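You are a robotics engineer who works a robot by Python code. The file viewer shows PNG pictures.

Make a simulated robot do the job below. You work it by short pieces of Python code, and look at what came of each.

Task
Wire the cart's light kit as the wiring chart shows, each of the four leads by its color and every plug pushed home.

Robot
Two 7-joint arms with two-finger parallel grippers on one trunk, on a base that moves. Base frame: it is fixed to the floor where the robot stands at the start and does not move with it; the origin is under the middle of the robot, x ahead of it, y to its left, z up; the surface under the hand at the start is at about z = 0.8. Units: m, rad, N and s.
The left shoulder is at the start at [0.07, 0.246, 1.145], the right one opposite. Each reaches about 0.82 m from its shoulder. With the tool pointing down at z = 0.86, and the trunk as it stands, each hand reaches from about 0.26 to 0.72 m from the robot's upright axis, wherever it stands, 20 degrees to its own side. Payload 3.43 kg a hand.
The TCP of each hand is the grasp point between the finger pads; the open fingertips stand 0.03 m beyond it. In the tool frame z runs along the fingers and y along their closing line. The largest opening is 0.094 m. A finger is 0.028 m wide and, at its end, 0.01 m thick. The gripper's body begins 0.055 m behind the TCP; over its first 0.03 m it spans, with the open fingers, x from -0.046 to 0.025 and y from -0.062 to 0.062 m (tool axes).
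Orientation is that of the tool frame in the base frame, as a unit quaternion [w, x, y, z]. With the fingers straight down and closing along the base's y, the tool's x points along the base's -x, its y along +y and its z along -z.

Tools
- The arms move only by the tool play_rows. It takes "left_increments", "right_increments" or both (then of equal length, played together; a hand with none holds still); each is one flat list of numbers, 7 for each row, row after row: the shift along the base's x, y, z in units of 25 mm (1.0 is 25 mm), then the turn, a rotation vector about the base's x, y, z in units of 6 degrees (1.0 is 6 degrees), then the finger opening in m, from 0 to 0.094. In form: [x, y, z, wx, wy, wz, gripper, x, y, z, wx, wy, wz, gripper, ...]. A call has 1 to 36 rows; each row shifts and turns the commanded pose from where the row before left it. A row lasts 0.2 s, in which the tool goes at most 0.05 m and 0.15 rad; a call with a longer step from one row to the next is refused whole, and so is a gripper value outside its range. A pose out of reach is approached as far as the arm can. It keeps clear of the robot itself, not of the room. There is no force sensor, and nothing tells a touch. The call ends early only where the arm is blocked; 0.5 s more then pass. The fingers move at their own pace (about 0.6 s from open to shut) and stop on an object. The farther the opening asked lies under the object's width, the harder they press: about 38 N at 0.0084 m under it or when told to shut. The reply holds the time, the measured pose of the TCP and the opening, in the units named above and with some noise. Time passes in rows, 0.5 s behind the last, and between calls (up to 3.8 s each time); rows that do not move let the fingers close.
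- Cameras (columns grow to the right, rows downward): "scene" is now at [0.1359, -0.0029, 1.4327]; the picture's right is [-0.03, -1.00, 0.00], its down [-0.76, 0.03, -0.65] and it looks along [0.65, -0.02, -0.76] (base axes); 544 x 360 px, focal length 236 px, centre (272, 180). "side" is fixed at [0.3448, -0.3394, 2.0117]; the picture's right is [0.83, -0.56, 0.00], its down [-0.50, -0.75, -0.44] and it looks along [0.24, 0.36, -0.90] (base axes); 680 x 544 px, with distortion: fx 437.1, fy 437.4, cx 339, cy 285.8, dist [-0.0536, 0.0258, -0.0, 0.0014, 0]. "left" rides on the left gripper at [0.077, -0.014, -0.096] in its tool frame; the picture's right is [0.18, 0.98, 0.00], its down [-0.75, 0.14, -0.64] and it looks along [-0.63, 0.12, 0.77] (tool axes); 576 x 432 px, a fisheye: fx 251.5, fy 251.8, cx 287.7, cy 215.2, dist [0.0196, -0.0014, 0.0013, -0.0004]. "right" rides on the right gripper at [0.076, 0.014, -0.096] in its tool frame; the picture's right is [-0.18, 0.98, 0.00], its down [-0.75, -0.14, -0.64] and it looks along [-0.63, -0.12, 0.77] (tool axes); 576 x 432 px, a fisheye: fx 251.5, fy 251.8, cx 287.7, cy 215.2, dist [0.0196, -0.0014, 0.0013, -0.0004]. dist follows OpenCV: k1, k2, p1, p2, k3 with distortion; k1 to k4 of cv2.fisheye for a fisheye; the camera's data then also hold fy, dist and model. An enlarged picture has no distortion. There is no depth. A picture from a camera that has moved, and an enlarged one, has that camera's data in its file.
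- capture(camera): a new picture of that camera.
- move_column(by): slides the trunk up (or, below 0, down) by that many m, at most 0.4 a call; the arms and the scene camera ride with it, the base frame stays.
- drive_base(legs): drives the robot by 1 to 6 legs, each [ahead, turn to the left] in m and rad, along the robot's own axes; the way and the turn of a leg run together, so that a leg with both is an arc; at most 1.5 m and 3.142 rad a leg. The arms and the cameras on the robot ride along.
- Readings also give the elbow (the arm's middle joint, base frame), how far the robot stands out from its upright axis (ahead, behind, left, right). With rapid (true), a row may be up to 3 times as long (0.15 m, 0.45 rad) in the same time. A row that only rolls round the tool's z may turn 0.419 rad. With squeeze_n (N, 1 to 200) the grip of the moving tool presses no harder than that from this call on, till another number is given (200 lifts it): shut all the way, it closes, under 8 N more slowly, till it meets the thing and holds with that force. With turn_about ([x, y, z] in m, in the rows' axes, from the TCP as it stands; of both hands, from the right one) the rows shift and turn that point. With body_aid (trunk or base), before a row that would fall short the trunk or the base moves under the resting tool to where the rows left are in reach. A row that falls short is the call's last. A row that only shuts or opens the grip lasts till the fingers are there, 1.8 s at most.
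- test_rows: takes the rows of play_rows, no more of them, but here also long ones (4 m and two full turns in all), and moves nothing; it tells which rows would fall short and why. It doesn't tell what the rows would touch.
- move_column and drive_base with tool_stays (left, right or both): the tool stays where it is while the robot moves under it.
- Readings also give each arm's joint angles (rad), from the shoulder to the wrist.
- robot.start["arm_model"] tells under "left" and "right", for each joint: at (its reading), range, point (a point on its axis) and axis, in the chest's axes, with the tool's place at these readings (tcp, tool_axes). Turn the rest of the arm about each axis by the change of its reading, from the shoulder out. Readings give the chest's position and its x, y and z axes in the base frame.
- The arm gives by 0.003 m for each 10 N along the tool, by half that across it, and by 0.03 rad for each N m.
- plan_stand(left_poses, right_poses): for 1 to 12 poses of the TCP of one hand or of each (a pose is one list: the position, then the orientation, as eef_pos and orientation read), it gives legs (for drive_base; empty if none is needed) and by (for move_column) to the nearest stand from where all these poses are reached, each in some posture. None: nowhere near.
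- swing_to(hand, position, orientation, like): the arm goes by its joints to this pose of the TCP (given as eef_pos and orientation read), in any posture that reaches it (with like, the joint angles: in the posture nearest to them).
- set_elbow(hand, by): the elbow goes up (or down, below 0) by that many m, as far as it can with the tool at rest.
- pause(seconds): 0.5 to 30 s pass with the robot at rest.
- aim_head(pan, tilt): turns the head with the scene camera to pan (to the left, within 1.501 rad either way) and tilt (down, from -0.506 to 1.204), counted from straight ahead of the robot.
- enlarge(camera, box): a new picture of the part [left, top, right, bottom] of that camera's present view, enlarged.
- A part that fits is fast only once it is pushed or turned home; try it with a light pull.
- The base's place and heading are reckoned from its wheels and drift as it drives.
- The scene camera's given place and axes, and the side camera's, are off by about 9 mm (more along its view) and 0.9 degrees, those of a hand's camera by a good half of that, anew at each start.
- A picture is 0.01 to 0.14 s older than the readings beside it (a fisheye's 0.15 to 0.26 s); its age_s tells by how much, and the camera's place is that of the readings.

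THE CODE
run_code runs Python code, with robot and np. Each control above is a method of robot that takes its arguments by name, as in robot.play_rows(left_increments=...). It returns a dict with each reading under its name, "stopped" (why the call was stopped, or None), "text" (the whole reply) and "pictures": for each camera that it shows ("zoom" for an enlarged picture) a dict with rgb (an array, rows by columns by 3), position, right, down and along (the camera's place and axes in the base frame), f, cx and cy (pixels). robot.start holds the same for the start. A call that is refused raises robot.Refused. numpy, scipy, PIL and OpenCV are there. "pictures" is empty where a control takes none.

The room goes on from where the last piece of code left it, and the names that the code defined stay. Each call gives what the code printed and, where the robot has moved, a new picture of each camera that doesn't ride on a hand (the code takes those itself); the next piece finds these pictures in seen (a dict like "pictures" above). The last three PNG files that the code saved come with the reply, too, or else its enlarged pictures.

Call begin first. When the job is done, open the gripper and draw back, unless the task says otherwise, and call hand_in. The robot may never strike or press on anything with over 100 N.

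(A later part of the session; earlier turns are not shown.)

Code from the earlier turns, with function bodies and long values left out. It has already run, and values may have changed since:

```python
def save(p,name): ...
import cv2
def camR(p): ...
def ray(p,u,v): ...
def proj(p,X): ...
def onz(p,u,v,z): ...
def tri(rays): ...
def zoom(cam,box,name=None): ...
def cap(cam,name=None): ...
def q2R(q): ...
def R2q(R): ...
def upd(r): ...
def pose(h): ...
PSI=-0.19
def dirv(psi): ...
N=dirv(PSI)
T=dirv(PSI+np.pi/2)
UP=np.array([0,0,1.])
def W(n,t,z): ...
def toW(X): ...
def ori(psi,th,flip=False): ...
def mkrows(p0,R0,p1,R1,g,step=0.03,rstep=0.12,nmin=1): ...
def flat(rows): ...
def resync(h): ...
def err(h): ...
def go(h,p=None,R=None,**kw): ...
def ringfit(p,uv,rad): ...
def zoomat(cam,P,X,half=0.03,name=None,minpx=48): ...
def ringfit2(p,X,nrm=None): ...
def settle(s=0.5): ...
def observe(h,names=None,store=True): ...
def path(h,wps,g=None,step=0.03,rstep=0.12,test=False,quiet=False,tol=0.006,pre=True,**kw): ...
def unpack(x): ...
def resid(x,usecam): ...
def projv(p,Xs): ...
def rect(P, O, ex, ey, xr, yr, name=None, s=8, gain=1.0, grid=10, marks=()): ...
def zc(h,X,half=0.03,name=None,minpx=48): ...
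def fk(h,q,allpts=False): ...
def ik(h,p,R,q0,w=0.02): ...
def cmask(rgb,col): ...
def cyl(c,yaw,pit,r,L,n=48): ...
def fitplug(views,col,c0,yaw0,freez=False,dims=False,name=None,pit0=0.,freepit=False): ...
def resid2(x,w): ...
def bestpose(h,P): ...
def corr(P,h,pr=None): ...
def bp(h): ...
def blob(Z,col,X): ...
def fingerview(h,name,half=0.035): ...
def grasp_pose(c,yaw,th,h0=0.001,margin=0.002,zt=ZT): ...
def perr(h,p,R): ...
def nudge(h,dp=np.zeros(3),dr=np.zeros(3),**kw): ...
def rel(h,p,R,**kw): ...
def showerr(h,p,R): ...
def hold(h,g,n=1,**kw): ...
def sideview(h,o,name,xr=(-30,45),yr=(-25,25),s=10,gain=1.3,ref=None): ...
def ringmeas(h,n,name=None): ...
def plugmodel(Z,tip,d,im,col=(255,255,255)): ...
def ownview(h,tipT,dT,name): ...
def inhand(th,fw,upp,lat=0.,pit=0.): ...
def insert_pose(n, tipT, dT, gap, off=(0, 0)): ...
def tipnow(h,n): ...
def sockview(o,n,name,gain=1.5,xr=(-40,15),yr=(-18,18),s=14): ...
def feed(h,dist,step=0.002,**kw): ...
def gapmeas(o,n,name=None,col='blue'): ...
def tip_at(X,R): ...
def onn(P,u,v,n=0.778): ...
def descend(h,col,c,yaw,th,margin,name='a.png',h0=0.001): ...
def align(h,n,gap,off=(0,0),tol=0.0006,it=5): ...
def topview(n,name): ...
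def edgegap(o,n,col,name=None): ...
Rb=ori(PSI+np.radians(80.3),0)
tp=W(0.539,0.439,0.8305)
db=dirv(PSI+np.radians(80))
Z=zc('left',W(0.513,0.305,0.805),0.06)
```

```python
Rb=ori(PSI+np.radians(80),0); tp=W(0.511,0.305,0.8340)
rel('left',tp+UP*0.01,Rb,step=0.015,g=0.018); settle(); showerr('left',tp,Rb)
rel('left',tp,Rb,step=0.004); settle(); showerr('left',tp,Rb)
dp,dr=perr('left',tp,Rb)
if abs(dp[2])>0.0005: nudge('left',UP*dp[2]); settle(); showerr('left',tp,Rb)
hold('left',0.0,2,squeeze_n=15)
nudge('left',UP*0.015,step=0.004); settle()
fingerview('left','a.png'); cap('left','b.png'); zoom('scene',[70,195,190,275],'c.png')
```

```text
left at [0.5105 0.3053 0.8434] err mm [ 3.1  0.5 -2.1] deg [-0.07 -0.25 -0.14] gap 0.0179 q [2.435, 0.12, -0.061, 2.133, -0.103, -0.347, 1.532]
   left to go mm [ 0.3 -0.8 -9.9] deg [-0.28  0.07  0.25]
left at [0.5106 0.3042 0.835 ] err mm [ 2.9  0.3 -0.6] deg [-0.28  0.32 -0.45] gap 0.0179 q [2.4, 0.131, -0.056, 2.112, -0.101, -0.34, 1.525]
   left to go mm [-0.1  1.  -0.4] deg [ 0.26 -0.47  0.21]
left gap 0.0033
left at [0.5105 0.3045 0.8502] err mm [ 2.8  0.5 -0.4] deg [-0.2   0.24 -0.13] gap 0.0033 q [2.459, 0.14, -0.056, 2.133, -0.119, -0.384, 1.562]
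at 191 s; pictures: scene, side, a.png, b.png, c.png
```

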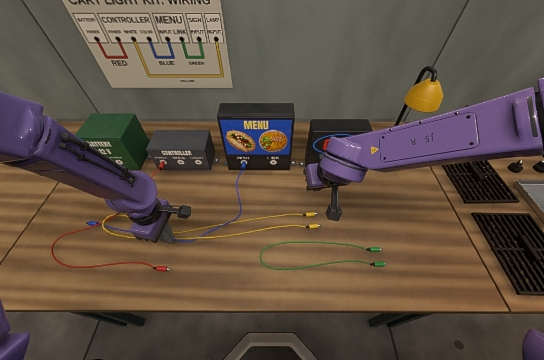

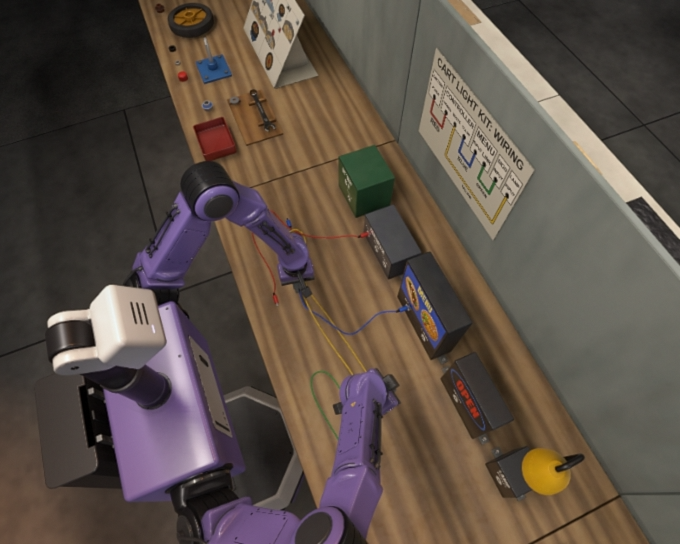

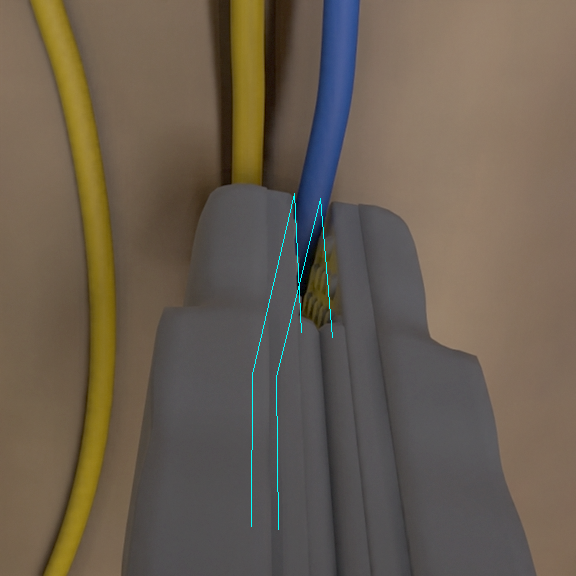

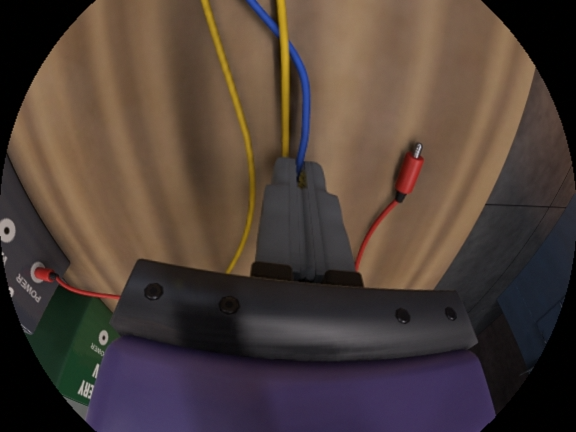

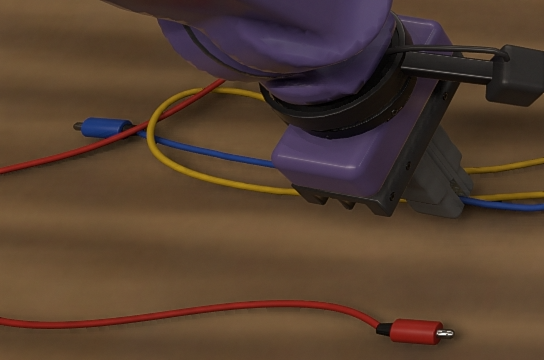

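```python
nudge('left',-db*0.08+UP*0.015,step=0.006); settle()
cap('left','b.png'); zoom('scene',[70,195,220,285],'c.png')
```

```text
left at [0.4982 0.2275 0.8645] err mm [ 4.4  2.3 -1.1] deg [-0.04  0.24 -0.29] gap 0.0033 q [2.52, -0.037, 0.115, 2.197, 0.0, -0.384, 1.696]
at 195 s; pictures: scene, side, b.png, c.png
```

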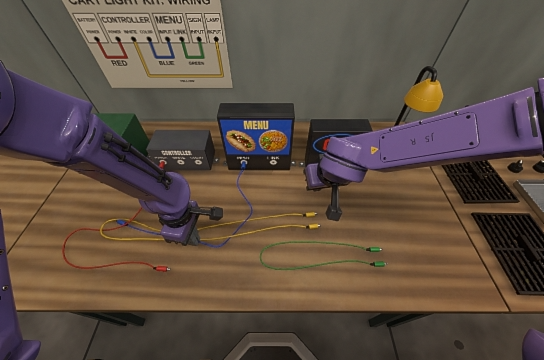

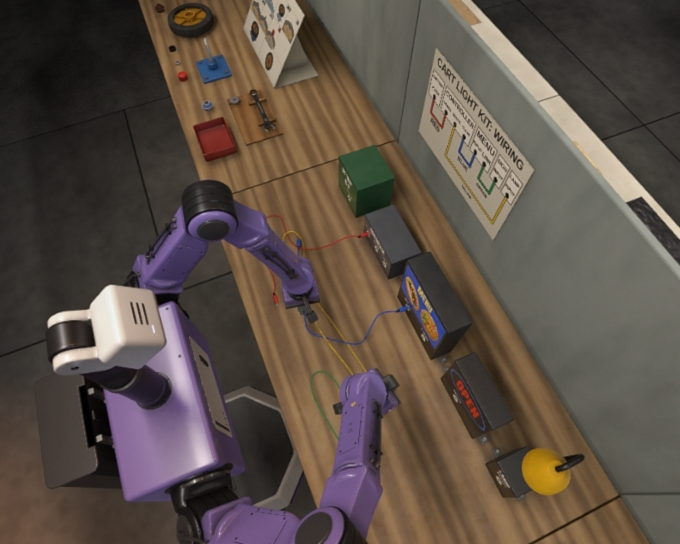

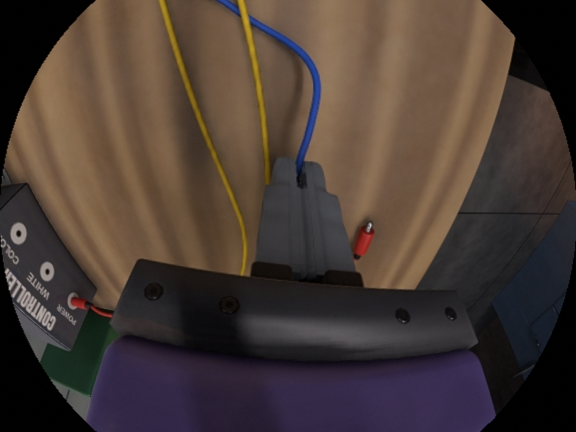

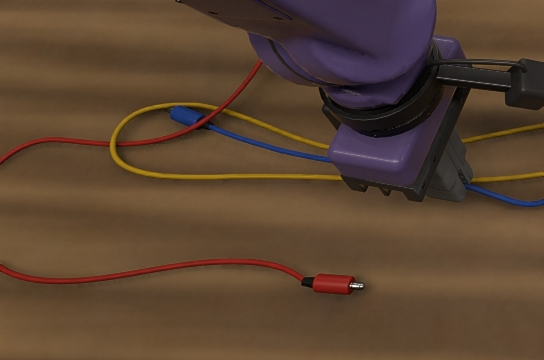

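```python
go('left',W(0.53,0.26,0.96),step=0.012); settle(); zoom('scene',[70,165,250,285],'a.png')
go('left',W(0.56,0.28,1.02),step=0.01); settle(); zoom('scene',[70,165,250,285],'b.png')
zoom('side',[235,200,365,340],'c.png')
```

```text
left at [0.5344 0.2629 0.9585] err mm [ 4.4  2.9 -1.5] deg [-0.36  0.24 -0.13] gap 0.0033 q [2.742, 0.084, 0.054, 2.108, 0.04, -0.754, 1.73]
left at [0.5641 0.2815 1.0198] err mm [ 4.1  1.5 -0.2] deg [-0.36  0.24 -0.13] gap 0.0033 q [2.813, 0.117, 0.024, 1.967, 0.119, -1.005, 1.745]
at 200 s; pictures: scene, side, a.png, b.png, c.png
```

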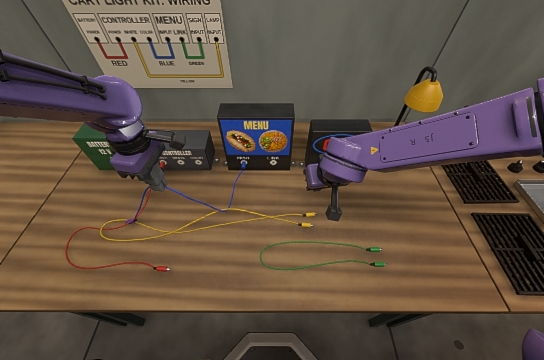

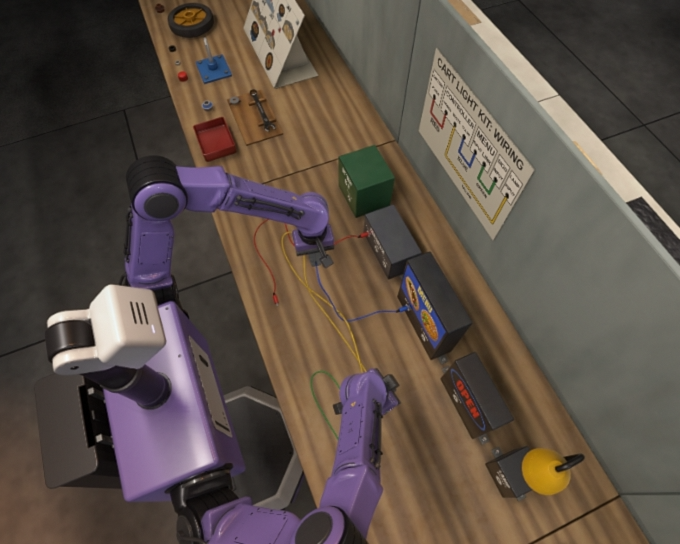

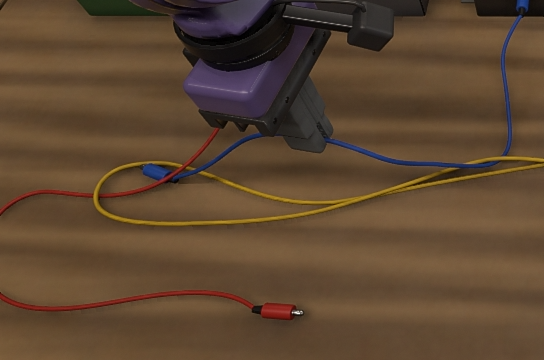

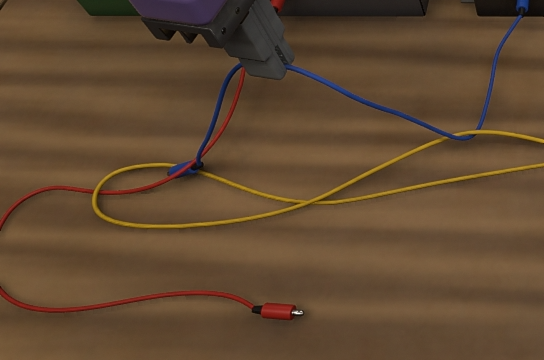

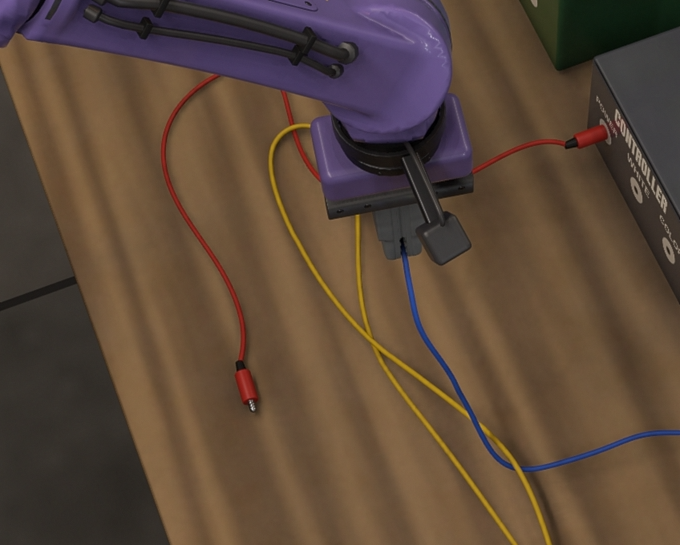

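```python
go('left',W(0.585,0.285,1.05),step=0.006); settle(); zoom('scene',[90,165,210,245],'a.png')
go('left',W(0.60,0.28,1.085),step=0.006); settle(); zoom('scene',[90,165,210,245],'b.png')
```

```text
left at [0.587  0.2847 1.0481] err mm [ 2.  -0.3 -1.9] deg [-0.36  0.24 -0.13] gap 0.0033 q [2.8, 0.129, 0.031, 1.843, 0.155, -1.138, 1.777]
left at [0.6041 0.2808 1.0845] err mm [ 4.1  0.8 -0.5] deg [-0.28  0.16 -0.29] gap 0.0033 q [2.806, 0.115, 0.047, 1.735, 0.22, -1.278, 1.82]
at 205 s; pictures: scene, side, a.png, b.png
```

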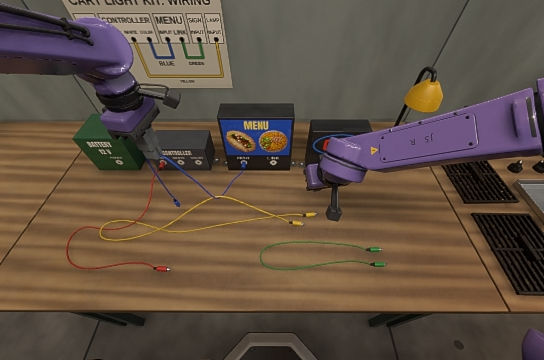

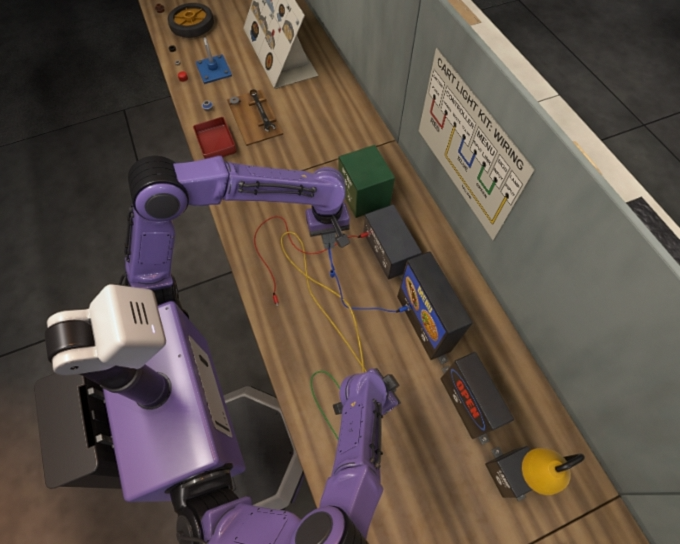

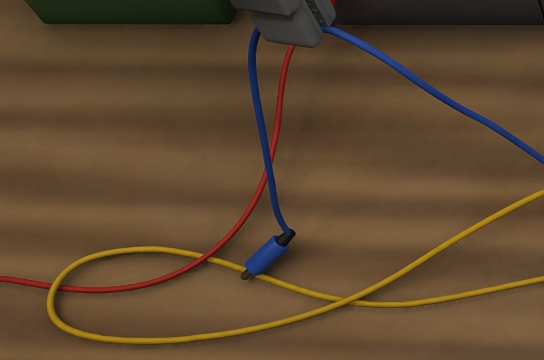

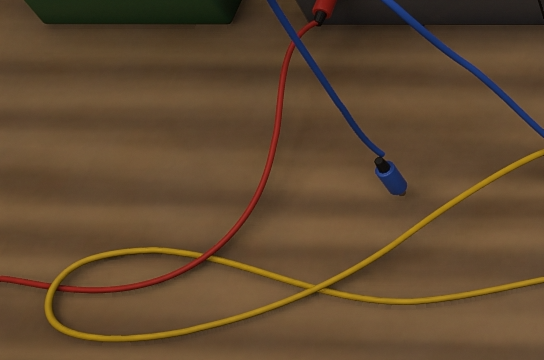

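```python
S=seen['scene'];D=seen['side']
ap,e=tri([ray(S,217,197),ray(D,346,306)]); print('apex',toW(ap),e)
pl,e=tri([ray(S,177.5,204),ray(D,333,274)]); print('plug',toW(pl),e)
t1,e=tri([ray(S,243,169),ray(D,398,311)]); print('b1 tail',toW(t1),e)
g=pose('left')[0]-UP*0.028-db*0.014
print(np.linalg.norm(g-ap),np.linalg.norm(ap-W(0.742,0.115,0.845)))
zoom('side',[290,220,420,360],'a.png')
```

```text
apex [0.6139 0.1771 0.875 ] [0.0016, 0.0016]
plug [0.6312 0.315  0.8111] [0.0001, 0.0001]
b1 tail [0.7549 0.119  0.8336] [0.0015, 0.0015]
0.20276654550524664 0.14552396291953149
at 209 s; pictures: a.png
```

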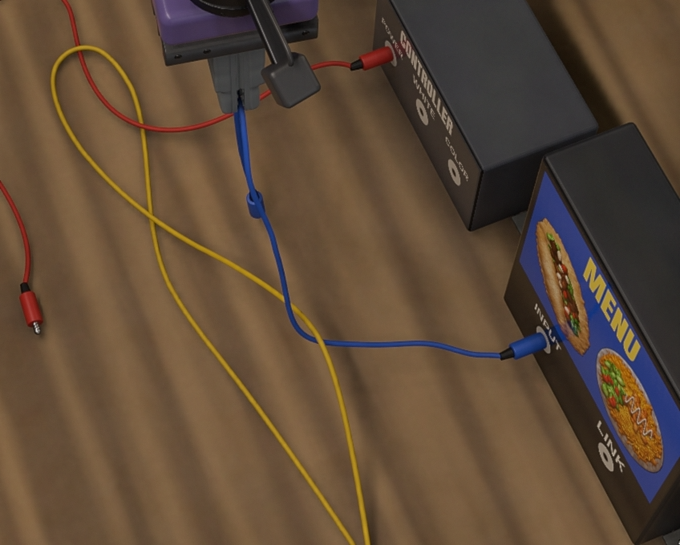

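```python
y2=onz(S,297,223,0.8065); print(toW(y2),toW(onz(D,366,392,0.8065)))
zoom('scene',[250,195,330,245],'a.png')
th=np.radians(24)
go('right',W(0.60,-0.08,0.95),ori(PSI-np.radians(40),np.radians(10)),g=0.026); settle()
P=corr(cap('right','b.png'),'right')
Z=zc('right',y2,0.05); fit=fitplug([Z],'yellow',y2,PSI-np.radians(100),name='c.png')
```

```text
[ 0.5701 -0.0509  0.8065] [ 0.5741 -0.0554  0.8065]
right at [ 0.5987 -0.081   0.9502] err mm [-1.3 -1.   0.2] deg [ 0.09  0.05 -0.24] gap 0.026 q [2.309, 0.262, 0.705, 1.817, 1.759, 1.129, -1.634]
yellow centre [ 0.5692 -0.0571  0.8065] yaw -102.7 pit 0.0 r 0.0065 L 0.026 rms [0.76]
at 216 s; pictures: scene, side, a.png, b.png, c.png
```

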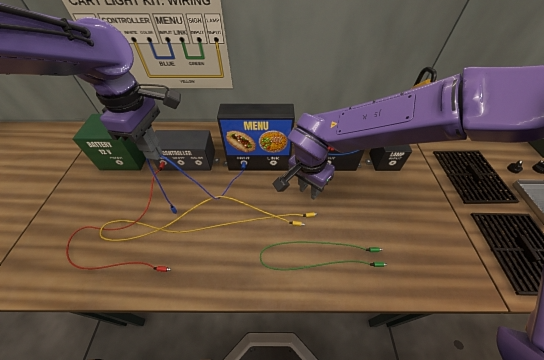

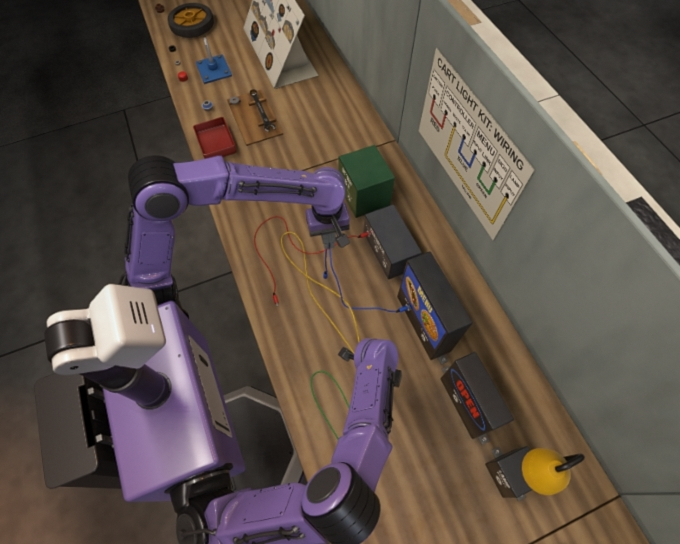

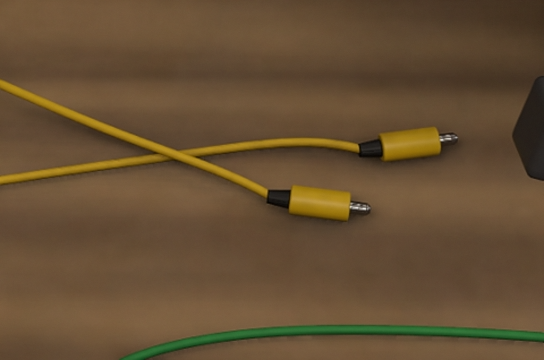

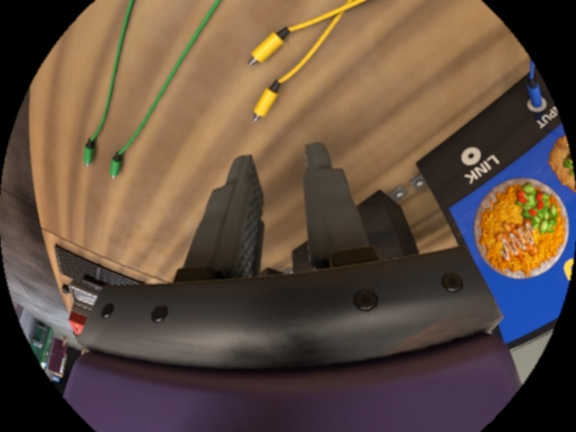

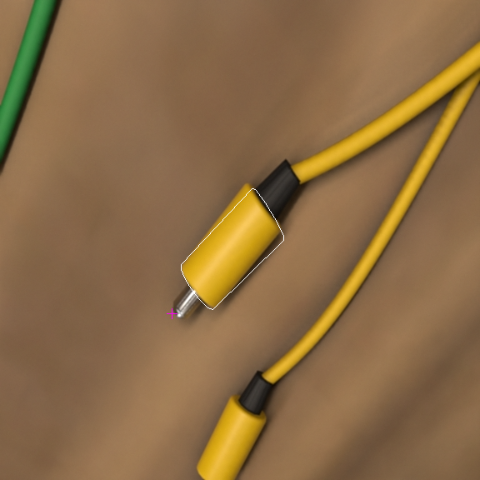

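```python
def cmask(rgb,col):
    a=cv2.GaussianBlur(np.asarray(rgb).astype(np.float32),(0,0),0.8); R,G,B=a[...,0],a[...,1],a[...,2]
    if col=='blue': m=(B>1.35*R+4)&(B>1.15*G)
    if col=='red': m=(R>1.9*G+4)&(R>1.9*B)
    if col=='green': m=(G>1.25*R+4)&(G>1.2*B)
    if col=='yellow': m=(B<0.49*G)&(G>0.62*R)&(R>40)
    return m.astype(np.uint8)
fit=fitplug([Z],'yellow',y2,PSI-np.radians(100),name='a.png')
c,yaw=fit[0],fit[1]; th=np.radians(23)
gp,gR=grasp_pose(c,yaw,th,margin=0.0035)
go('right',gp+UP*0.06,gR,g=0.026); go('right',gp+UP*0.025,gR); settle()
Z=zc('right',c,0.035); fit=fitplug([Z],'yellow',c,yaw,name='b.png')
fw,upp,lat,d=descend('right','yellow',fit[0],fit[1],th,0.0035,name='c.png')
```

```text
yellow centre [ 0.5685 -0.0567  0.8065] yaw -98.4 pit 0.0 r 0.0065 L 0.026 rms [0.2]
right at [ 0.57   -0.0396  0.894 ] err mm [-0.7  2.2 -0.1] deg [ 0.07 -0.05 -0.18] gap 0.026 q [2.155, -0.112, 0.654, 1.559, 1.883, 1.396, -0.721]
right at [ 0.5689 -0.0423  0.8584] err mm [-1.8 -0.5 -0.7] deg [ 0.01  0.05 -0.1 ] gap 0.026 q [2.086, -0.147, 0.614, 1.532, 1.888, 1.326, -0.679]
yellow centre [ 0.5692 -0.0555  0.8065] yaw -100.9 pit 0.0 r 0.0065 L 0.026 rms [0.53]
right at [ 0.5738 -0.0412  0.8396] err mm [ 0.3 -0.2 -1.1] deg [-0.19  0.2  -0.31] gap 0.026 q [2.025, -0.166, 0.597, 1.47, 1.887, 1.332, -0.656]
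   left to go mm [-0.9  0.5 -6.1] deg [ 0.36 -0.17  0.09]
yellow centre [ 0.5665 -0.0561  0.8065] yaw -89.4 pit 0.0 r 0.0065 L 0.026 rms [1.21]
right at [ 0.5671 -0.0405  0.8339] err mm [ 0.3  0.3 -0.7] deg [ 0.08  0.22 -0.21] gap 0.026 q [2.033, -0.164, 0.602, 1.525, 1.85, 1.278, -0.67]
   left to go mm [-1.2 -0.6 -0.8] deg [-0.07 -0.09  5.62]
yellow centre [ 0.5685 -0.0555  0.8065] yaw -91.7 pit 0.0 r 0.0065 L 0.026 rms [1.91]
   pin tip from rear corner: fw 39.2 up 4.7 lat 3.6
at 226 s; pictures: scene, side, a.png, b.png, c.png
```

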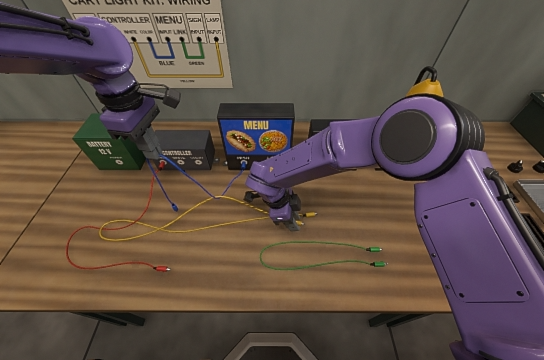

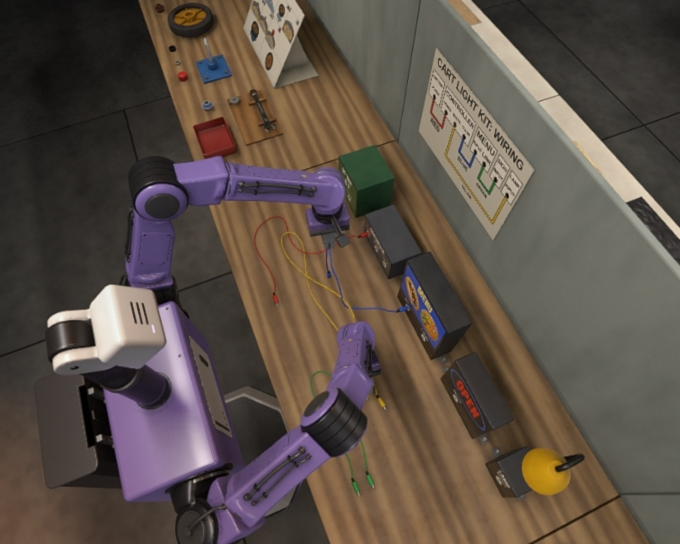

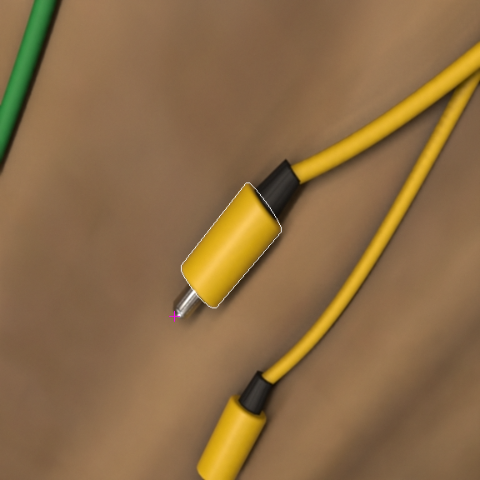

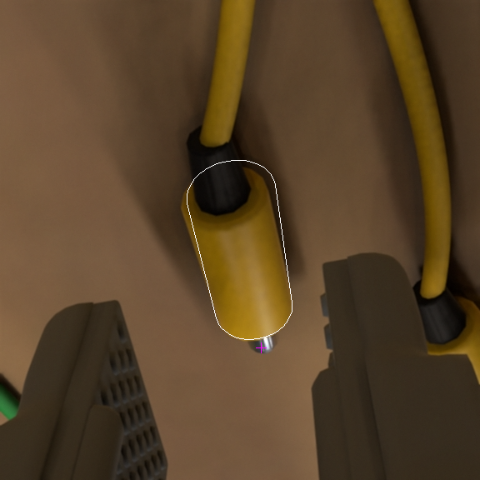

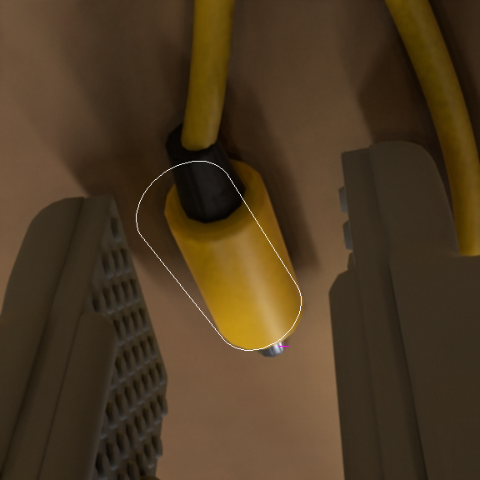

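```python
c=W(0.5687,-0.0563,0.8065); yaw=PSI-np.radians(98.4)
gp,gR=grasp_pose(c,yaw,th,margin=0.0035)
rel('right',gp,gR,step=0.003); settle(); showerr('right',gp,gR)
p,R=bp('right'); v=c+dirv(yaw)*0.023-(p+R@[0.014,0,0.03]); print(v@dirv(yaw),v[2],v@R[:,1])
tipT,dT=inhand(th,v@dirv(yaw),v[2],v@R[:,1])
Z=ownview('right',tipT,dT,'a.png')
a=np.asarray(Z['rgb']).astype(float)
for uv in [(300,330),(280,300),(330,380),(200,280),(190,330),(400,260),(300,480),(100,60)]: 
    q=a[uv[1]-3:uv[1]+4,uv[0]-3:uv[0]+4].mean((0,1)); print(uv,q.round(),round(q[1]/q[0],2),round(q[2]/q[1],2))
```

```text
right at [ 0.5714 -0.0412  0.8352] err mm [1.3 0.5 1.4] deg [ 0.2   0.07 -0.49] gap 0.026 q [2.021, -0.159, 0.599, 1.497, 1.866, 1.299, -0.648]
   left to go mm [ 0.8  1.1 -1. ] deg [-0.04 -0.04  0.48]
0.03804925270606625 0.0045227365609232795 0.0009535204276707647
(300, 330) [190. 145.  60.] 0.76 0.41
(280, 300) [166. 123.  38.] 0.74 0.31
(330, 380) [211. 171.  97.] 0.81 0.57
(200, 280) [47. 31. 12.] 0.65 0.4
(190, 330) [66. 45. 23.] 0.68 0.52
(400, 260) [105.  79.  54.] 0.75 0.69
(300, 480) [132.  99.  71.] 0.75 0.72
(100, 60) [54. 38. 24.] 0.71 0.61
at 228 s; pictures: scene, side, a.png
```

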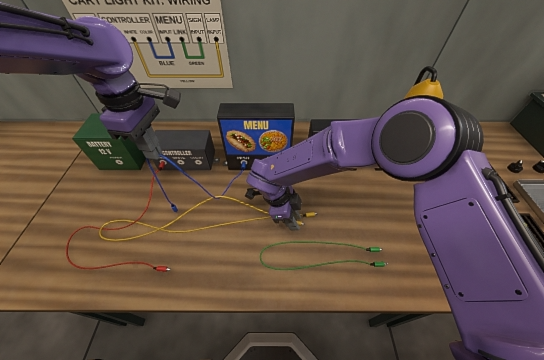

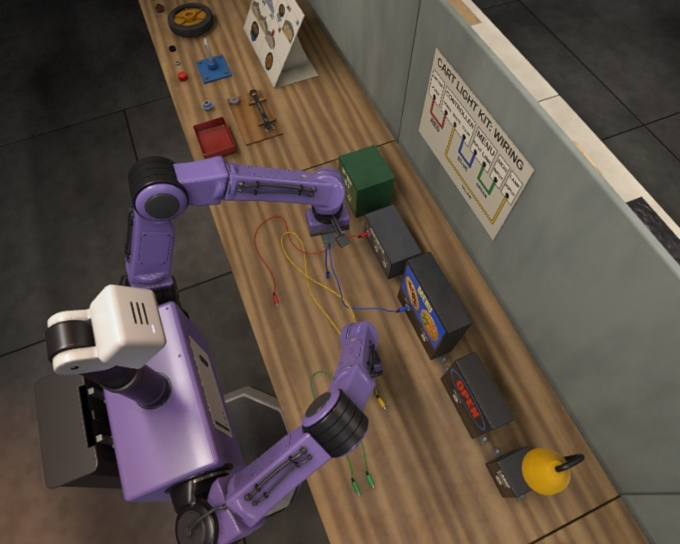

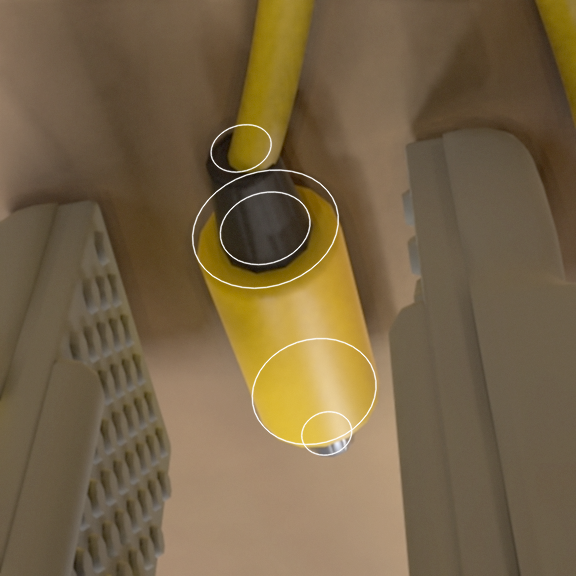

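```python
nudge('right',-UP*0.0015); settle()
p,R=bp('right'); v=c+dirv(yaw)*0.023-(p+R@[0.014,0,0.03]); print(v@dirv(yaw),v[2],v@R[:,1])
hold('right',0.0,3,squeeze_n=30)
nudge('right',UP*0.04,step=0.01)
tipT,dT=inhand(th,v@dirv(yaw)+0.0005,v[2])
ownview('right',tipT,dT,'a.png')
go('right',W(0.62,-0.2,0.885),ori(PSI-np.radians(60),th),step=0.012,rstep=0.08); settle()
zoom('scene',[55,165,265,305],'b.png')
```

```text
right at [ 0.5696 -0.0424  0.8332] err mm [-0.6 -0.7  0.9] deg [ 0.12  0.15 -0.5 ] gap 0.026 q [2.019, -0.161, 0.599, 1.496, 1.864, 1.297, -0.648]
0.03849759909310335 0.006532666814597632 0.0006594484669188431
right gap 0.0113
right at [ 0.5705 -0.0403  0.8722] err mm [ 0.4  1.4 -0.1] deg [ 0.12  0.15 -0.5 ] gap 0.0113 q [2.119, -0.14, 0.623, 1.541, 1.902, 1.347, -0.698]
right at [ 0.6202 -0.2014  0.8867] err mm [ 0.2 -1.4  1.7] deg [ 0.25  0.03 -0.24] gap 0.0113 q [2.288, 0.213, 0.396, 1.845, 1.595, 0.974, -1.189]
at 236 s; pictures: scene, side, a.png, b.png
```

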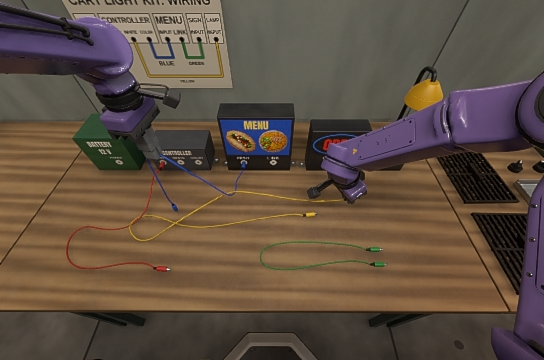

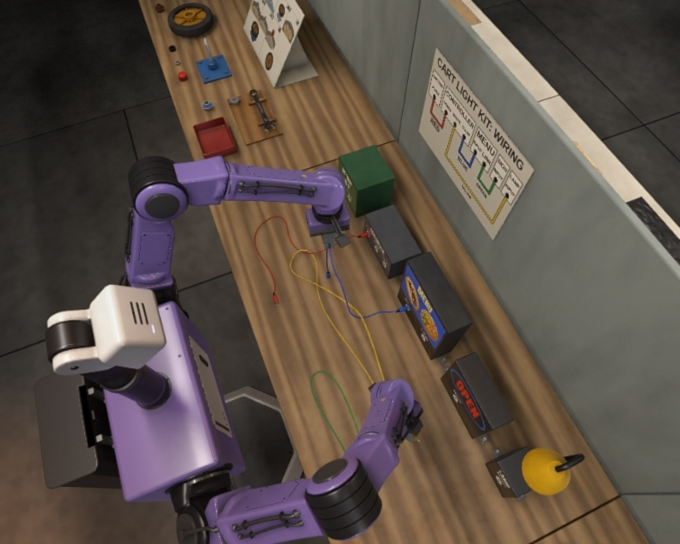

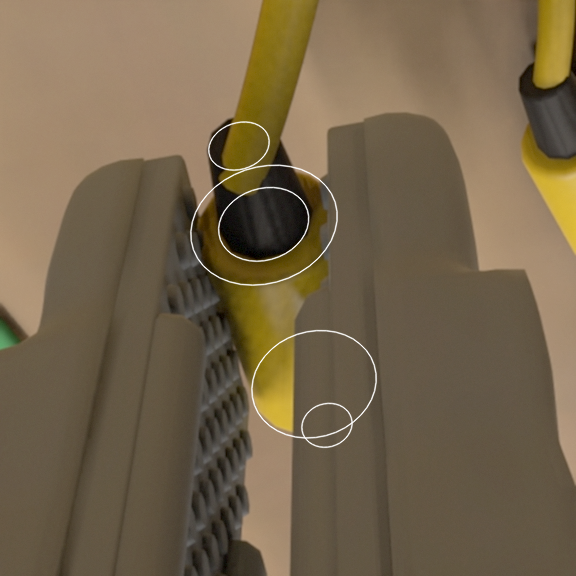

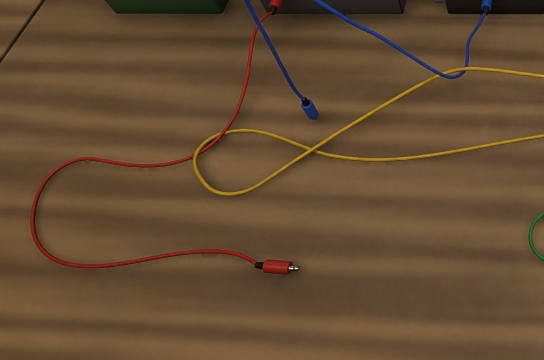

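```python
go('right',W(0.655,-0.30,0.88),ori(PSI-np.radians(30),th),step=0.01,rstep=0.07); settle()
zoom('scene',[55,165,265,305],'a.png')
p,R=insert_pose('lamp',tipT,dT,0.05,off=(0.0,0.0))
go('right',p,R,step=0.01,rstep=0.07); settle()
zoom('scene',[55,165,265,305],'b.png'); ownview('right',tipT,dT,'c.png')
```

```text
right at [ 0.6557 -0.3     0.8786] err mm [ 0.7  0.  -1.4] deg [-0.1  -0.03 -0.36] gap 0.0113 q [2.332, 0.469, 0.204, 1.838, 1.473, 0.651, -1.716]
right at [ 0.6918 -0.3907  0.8717] err mm [0.  0.2 0. ] deg [ 0.02 -0.07 -0.3 ] gap 0.0113 q [2.231, 0.853, 0.298, 1.585, 1.735, 0.599, -2.862]
at 243 s; pictures: scene, side, a.png, b.png, c.png
```

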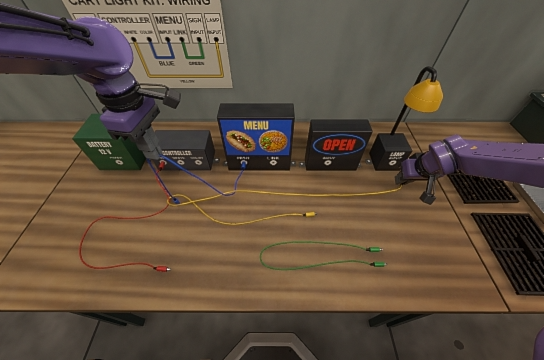

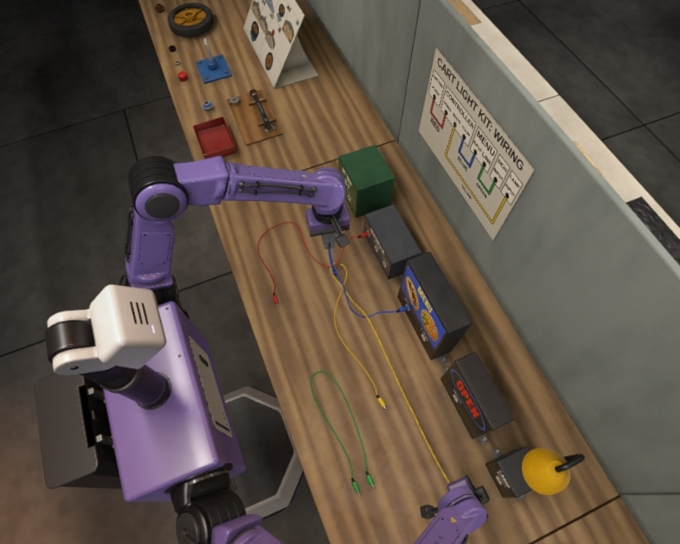

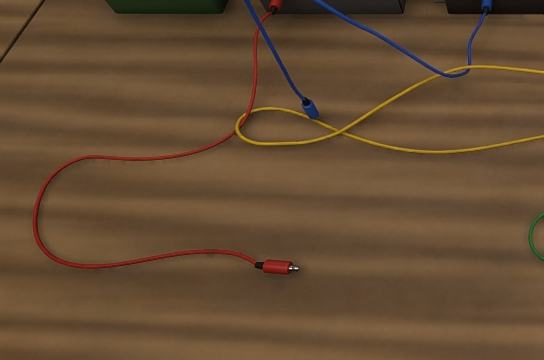

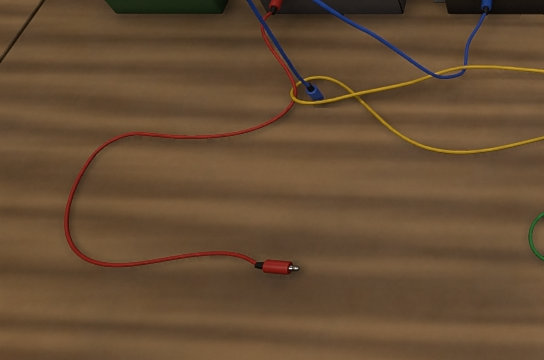

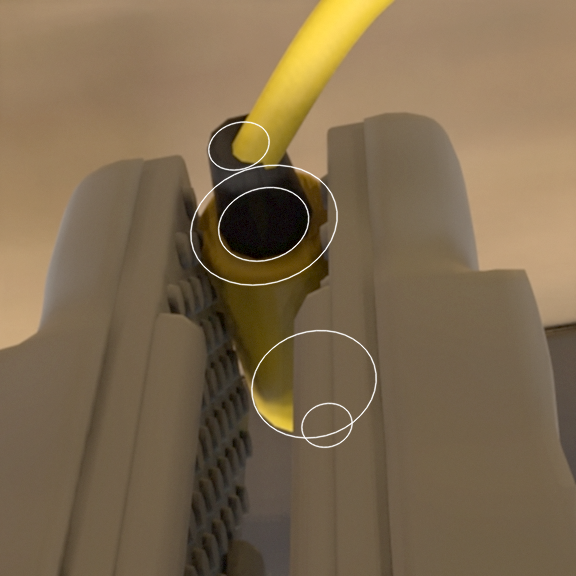

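```python
Zs=zoom('side',[295,225,405,340],'a.png'); Zc=zoom('scene',[145,165,245,232],'b.png')
P=corr(cap('left','c.png'),'left')
for g_ in (0.01,-0.015):
    p,R=insert_pose('lamp',tipT,dT,g_); go('right',p,R,test=True)
```

```text
TEST right every row is in reach
TEST right right hand would fall short: row 3 (row 3: joint 7 at its end (1 is at the shoulder); short by 0.012 m and 0.0 rad; another posture of the arm reaches the last pose; with body_aid the robot looks for a place from which the rows are in reach)
at 243 s; pictures: scene, side, a.png, b.png, c.png
```

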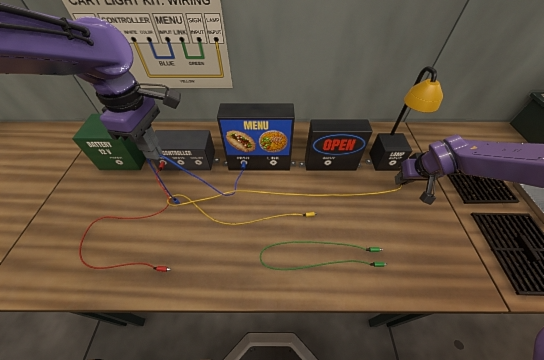

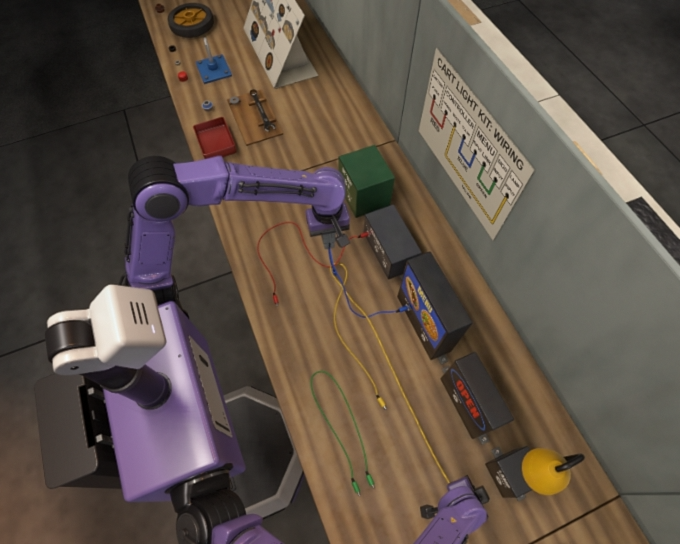

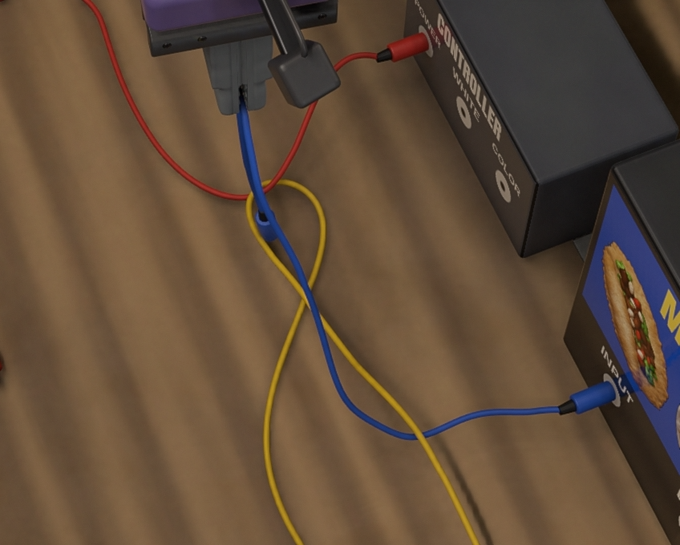

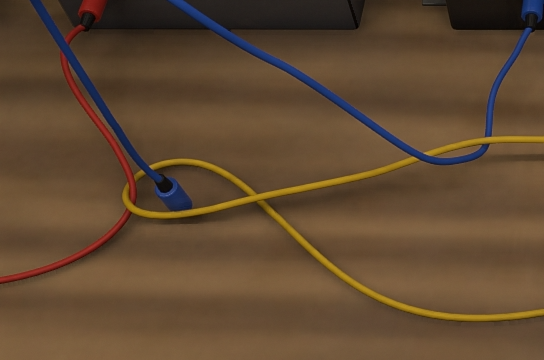

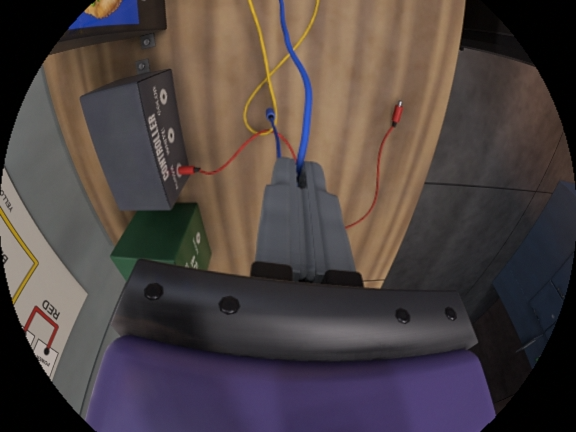

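```python
go('left',W(0.61,0.27,1.115),step=0.006); settle(); zoom('scene',[135,160,255,240],'a.png')
go('left',W(0.55,0.22,1.112),step=0.008); go('left',W(0.50,0.20,1.09),step=0.008); settle(1.0); zoom('scene',[135,170,270,260],'b.png')
zoom('side',[280,240,410,370],'c.png')
```

```text
left at [0.6142 0.2702 1.1152] err mm [4.2 0.2 0.2] deg [-0.36  0.24 -0.29] gap 0.0033 q [2.806, 0.11, 0.08, 1.646, 0.262, -1.393, 1.881]
left at [0.5552 0.2192 1.1127] err mm [ 5.2 -0.8  0.7] deg [-0.2   0.24 -0.29] gap 0.0033 q [2.96, 0.168, 0.239, 1.89, 0.154, -1.328, 2.073]
left at [0.5048 0.2002 1.0899] err mm [ 4.8  0.2 -0.1] deg [-0.28  0.16 -0.13] gap 0.0033 q [2.96, 0.435, 0.438, 2.101, -0.15, -1.316, 2.41]
at 252 s; pictures: scene, side, a.png, b.png, c.png
```

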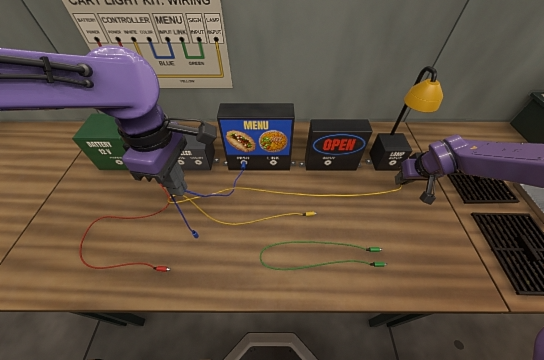

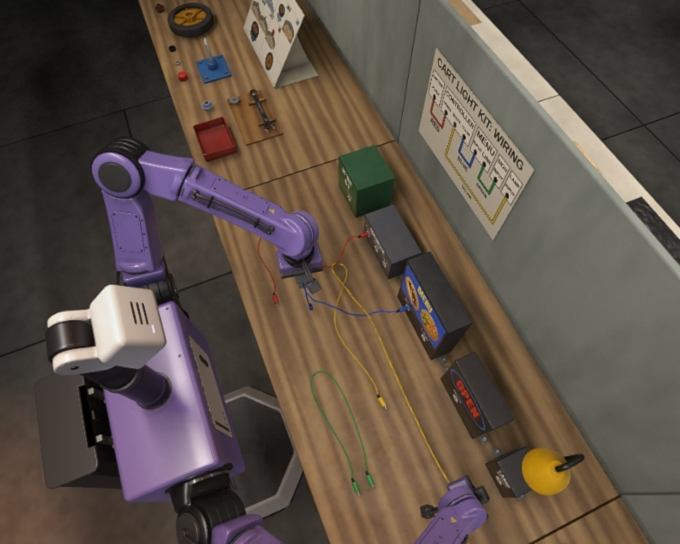

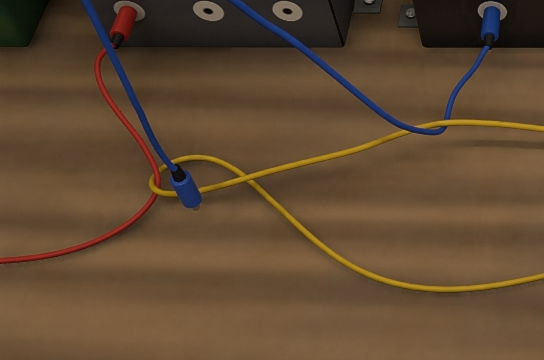

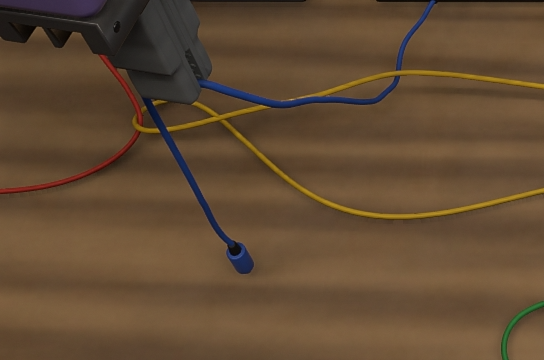

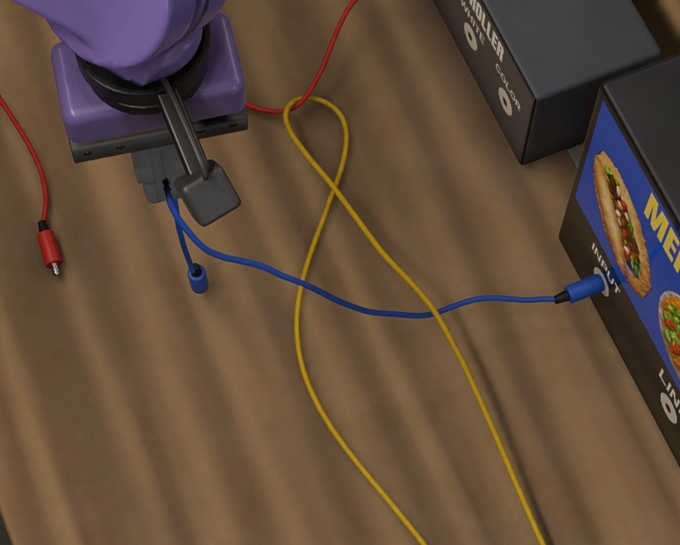

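```python
wps=[(W(0.50,0.15,1.05),None),(W(0.505,0.07,0.97),None),(W(0.515,0.025,0.89),None),(W(0.52,0.01,0.842),None)]
if path('left',wps,step=0.012,test=True):
    path('left',wps,step=0.012,tol=0.008); settle(); zoom('scene',[135,170,300,280],'a.png')
    hold('left',0.02,2); nudge('left',UP*0.08,step=0.02,tol=0.008); settle(); cap('left','b.png')
```

```text
TEST left every row is in reach
left at [0.5259 0.0085 0.841 ] err mm [ 5.9 -1.5 -1. ] deg [-0.28 -0.   -0.13] gap 0.0033 q [2.248, -0.276, 0.562, 1.735, -0.344, -0.665, 2.571]
left gap 0.0203
left at [0.5237 0.0091 0.9221] err mm [ 3.7 -0.9  0.1] deg [-0.19 -0.25 -0.29] gap 0.0203 q [2.429, -0.164, 0.661, 1.801, -0.25, -0.843, 2.592]
at 265 s; pictures: scene, side, a.png, b.png
```

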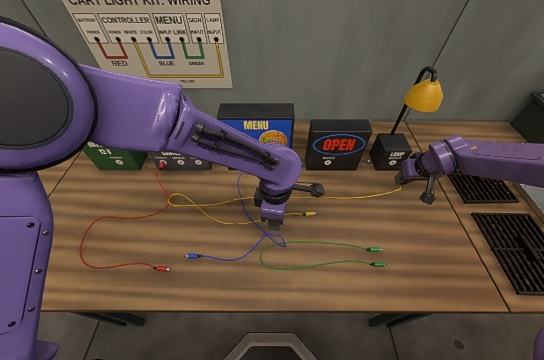

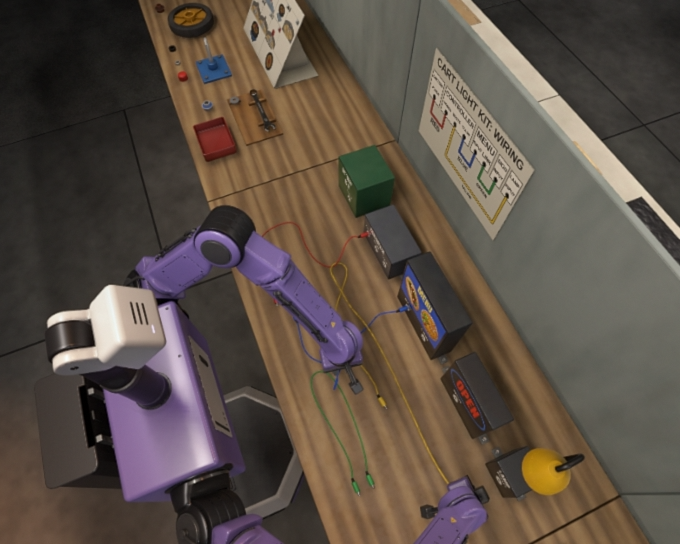

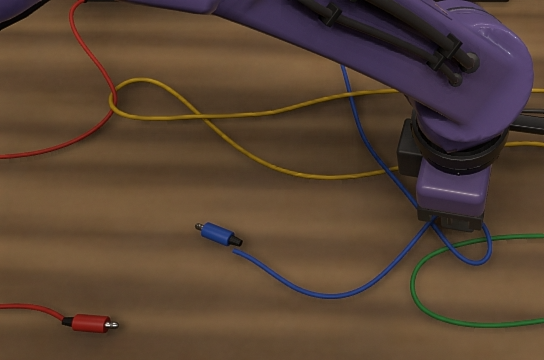

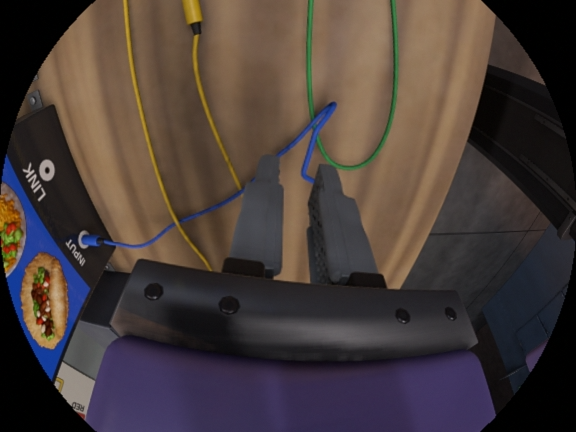

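```python
zoom('scene',[165,232,255,292],'a.png')
go('left',W(0.52,0.16,0.93),ori(PSI+np.radians(45),np.radians(5)),g=0.026); settle(1.0)
P=corr(cap('left','b.png'),'left')
b2=onz(seen['scene'],193,256,0.8065); Z=zc('left',b2,0.05,'c.png')
```

```text
left at [0.5239 0.1608 0.929 ] err mm [ 3.9  0.8 -1. ] deg [-0.06 -0.07 -0.01] gap 0.0264 q [2.531, 0.229, 0.487, 2.119, -0.67, -0.817, 2.025]
at 268 s; pictures: scene, side, a.png, b.png, c.png
```

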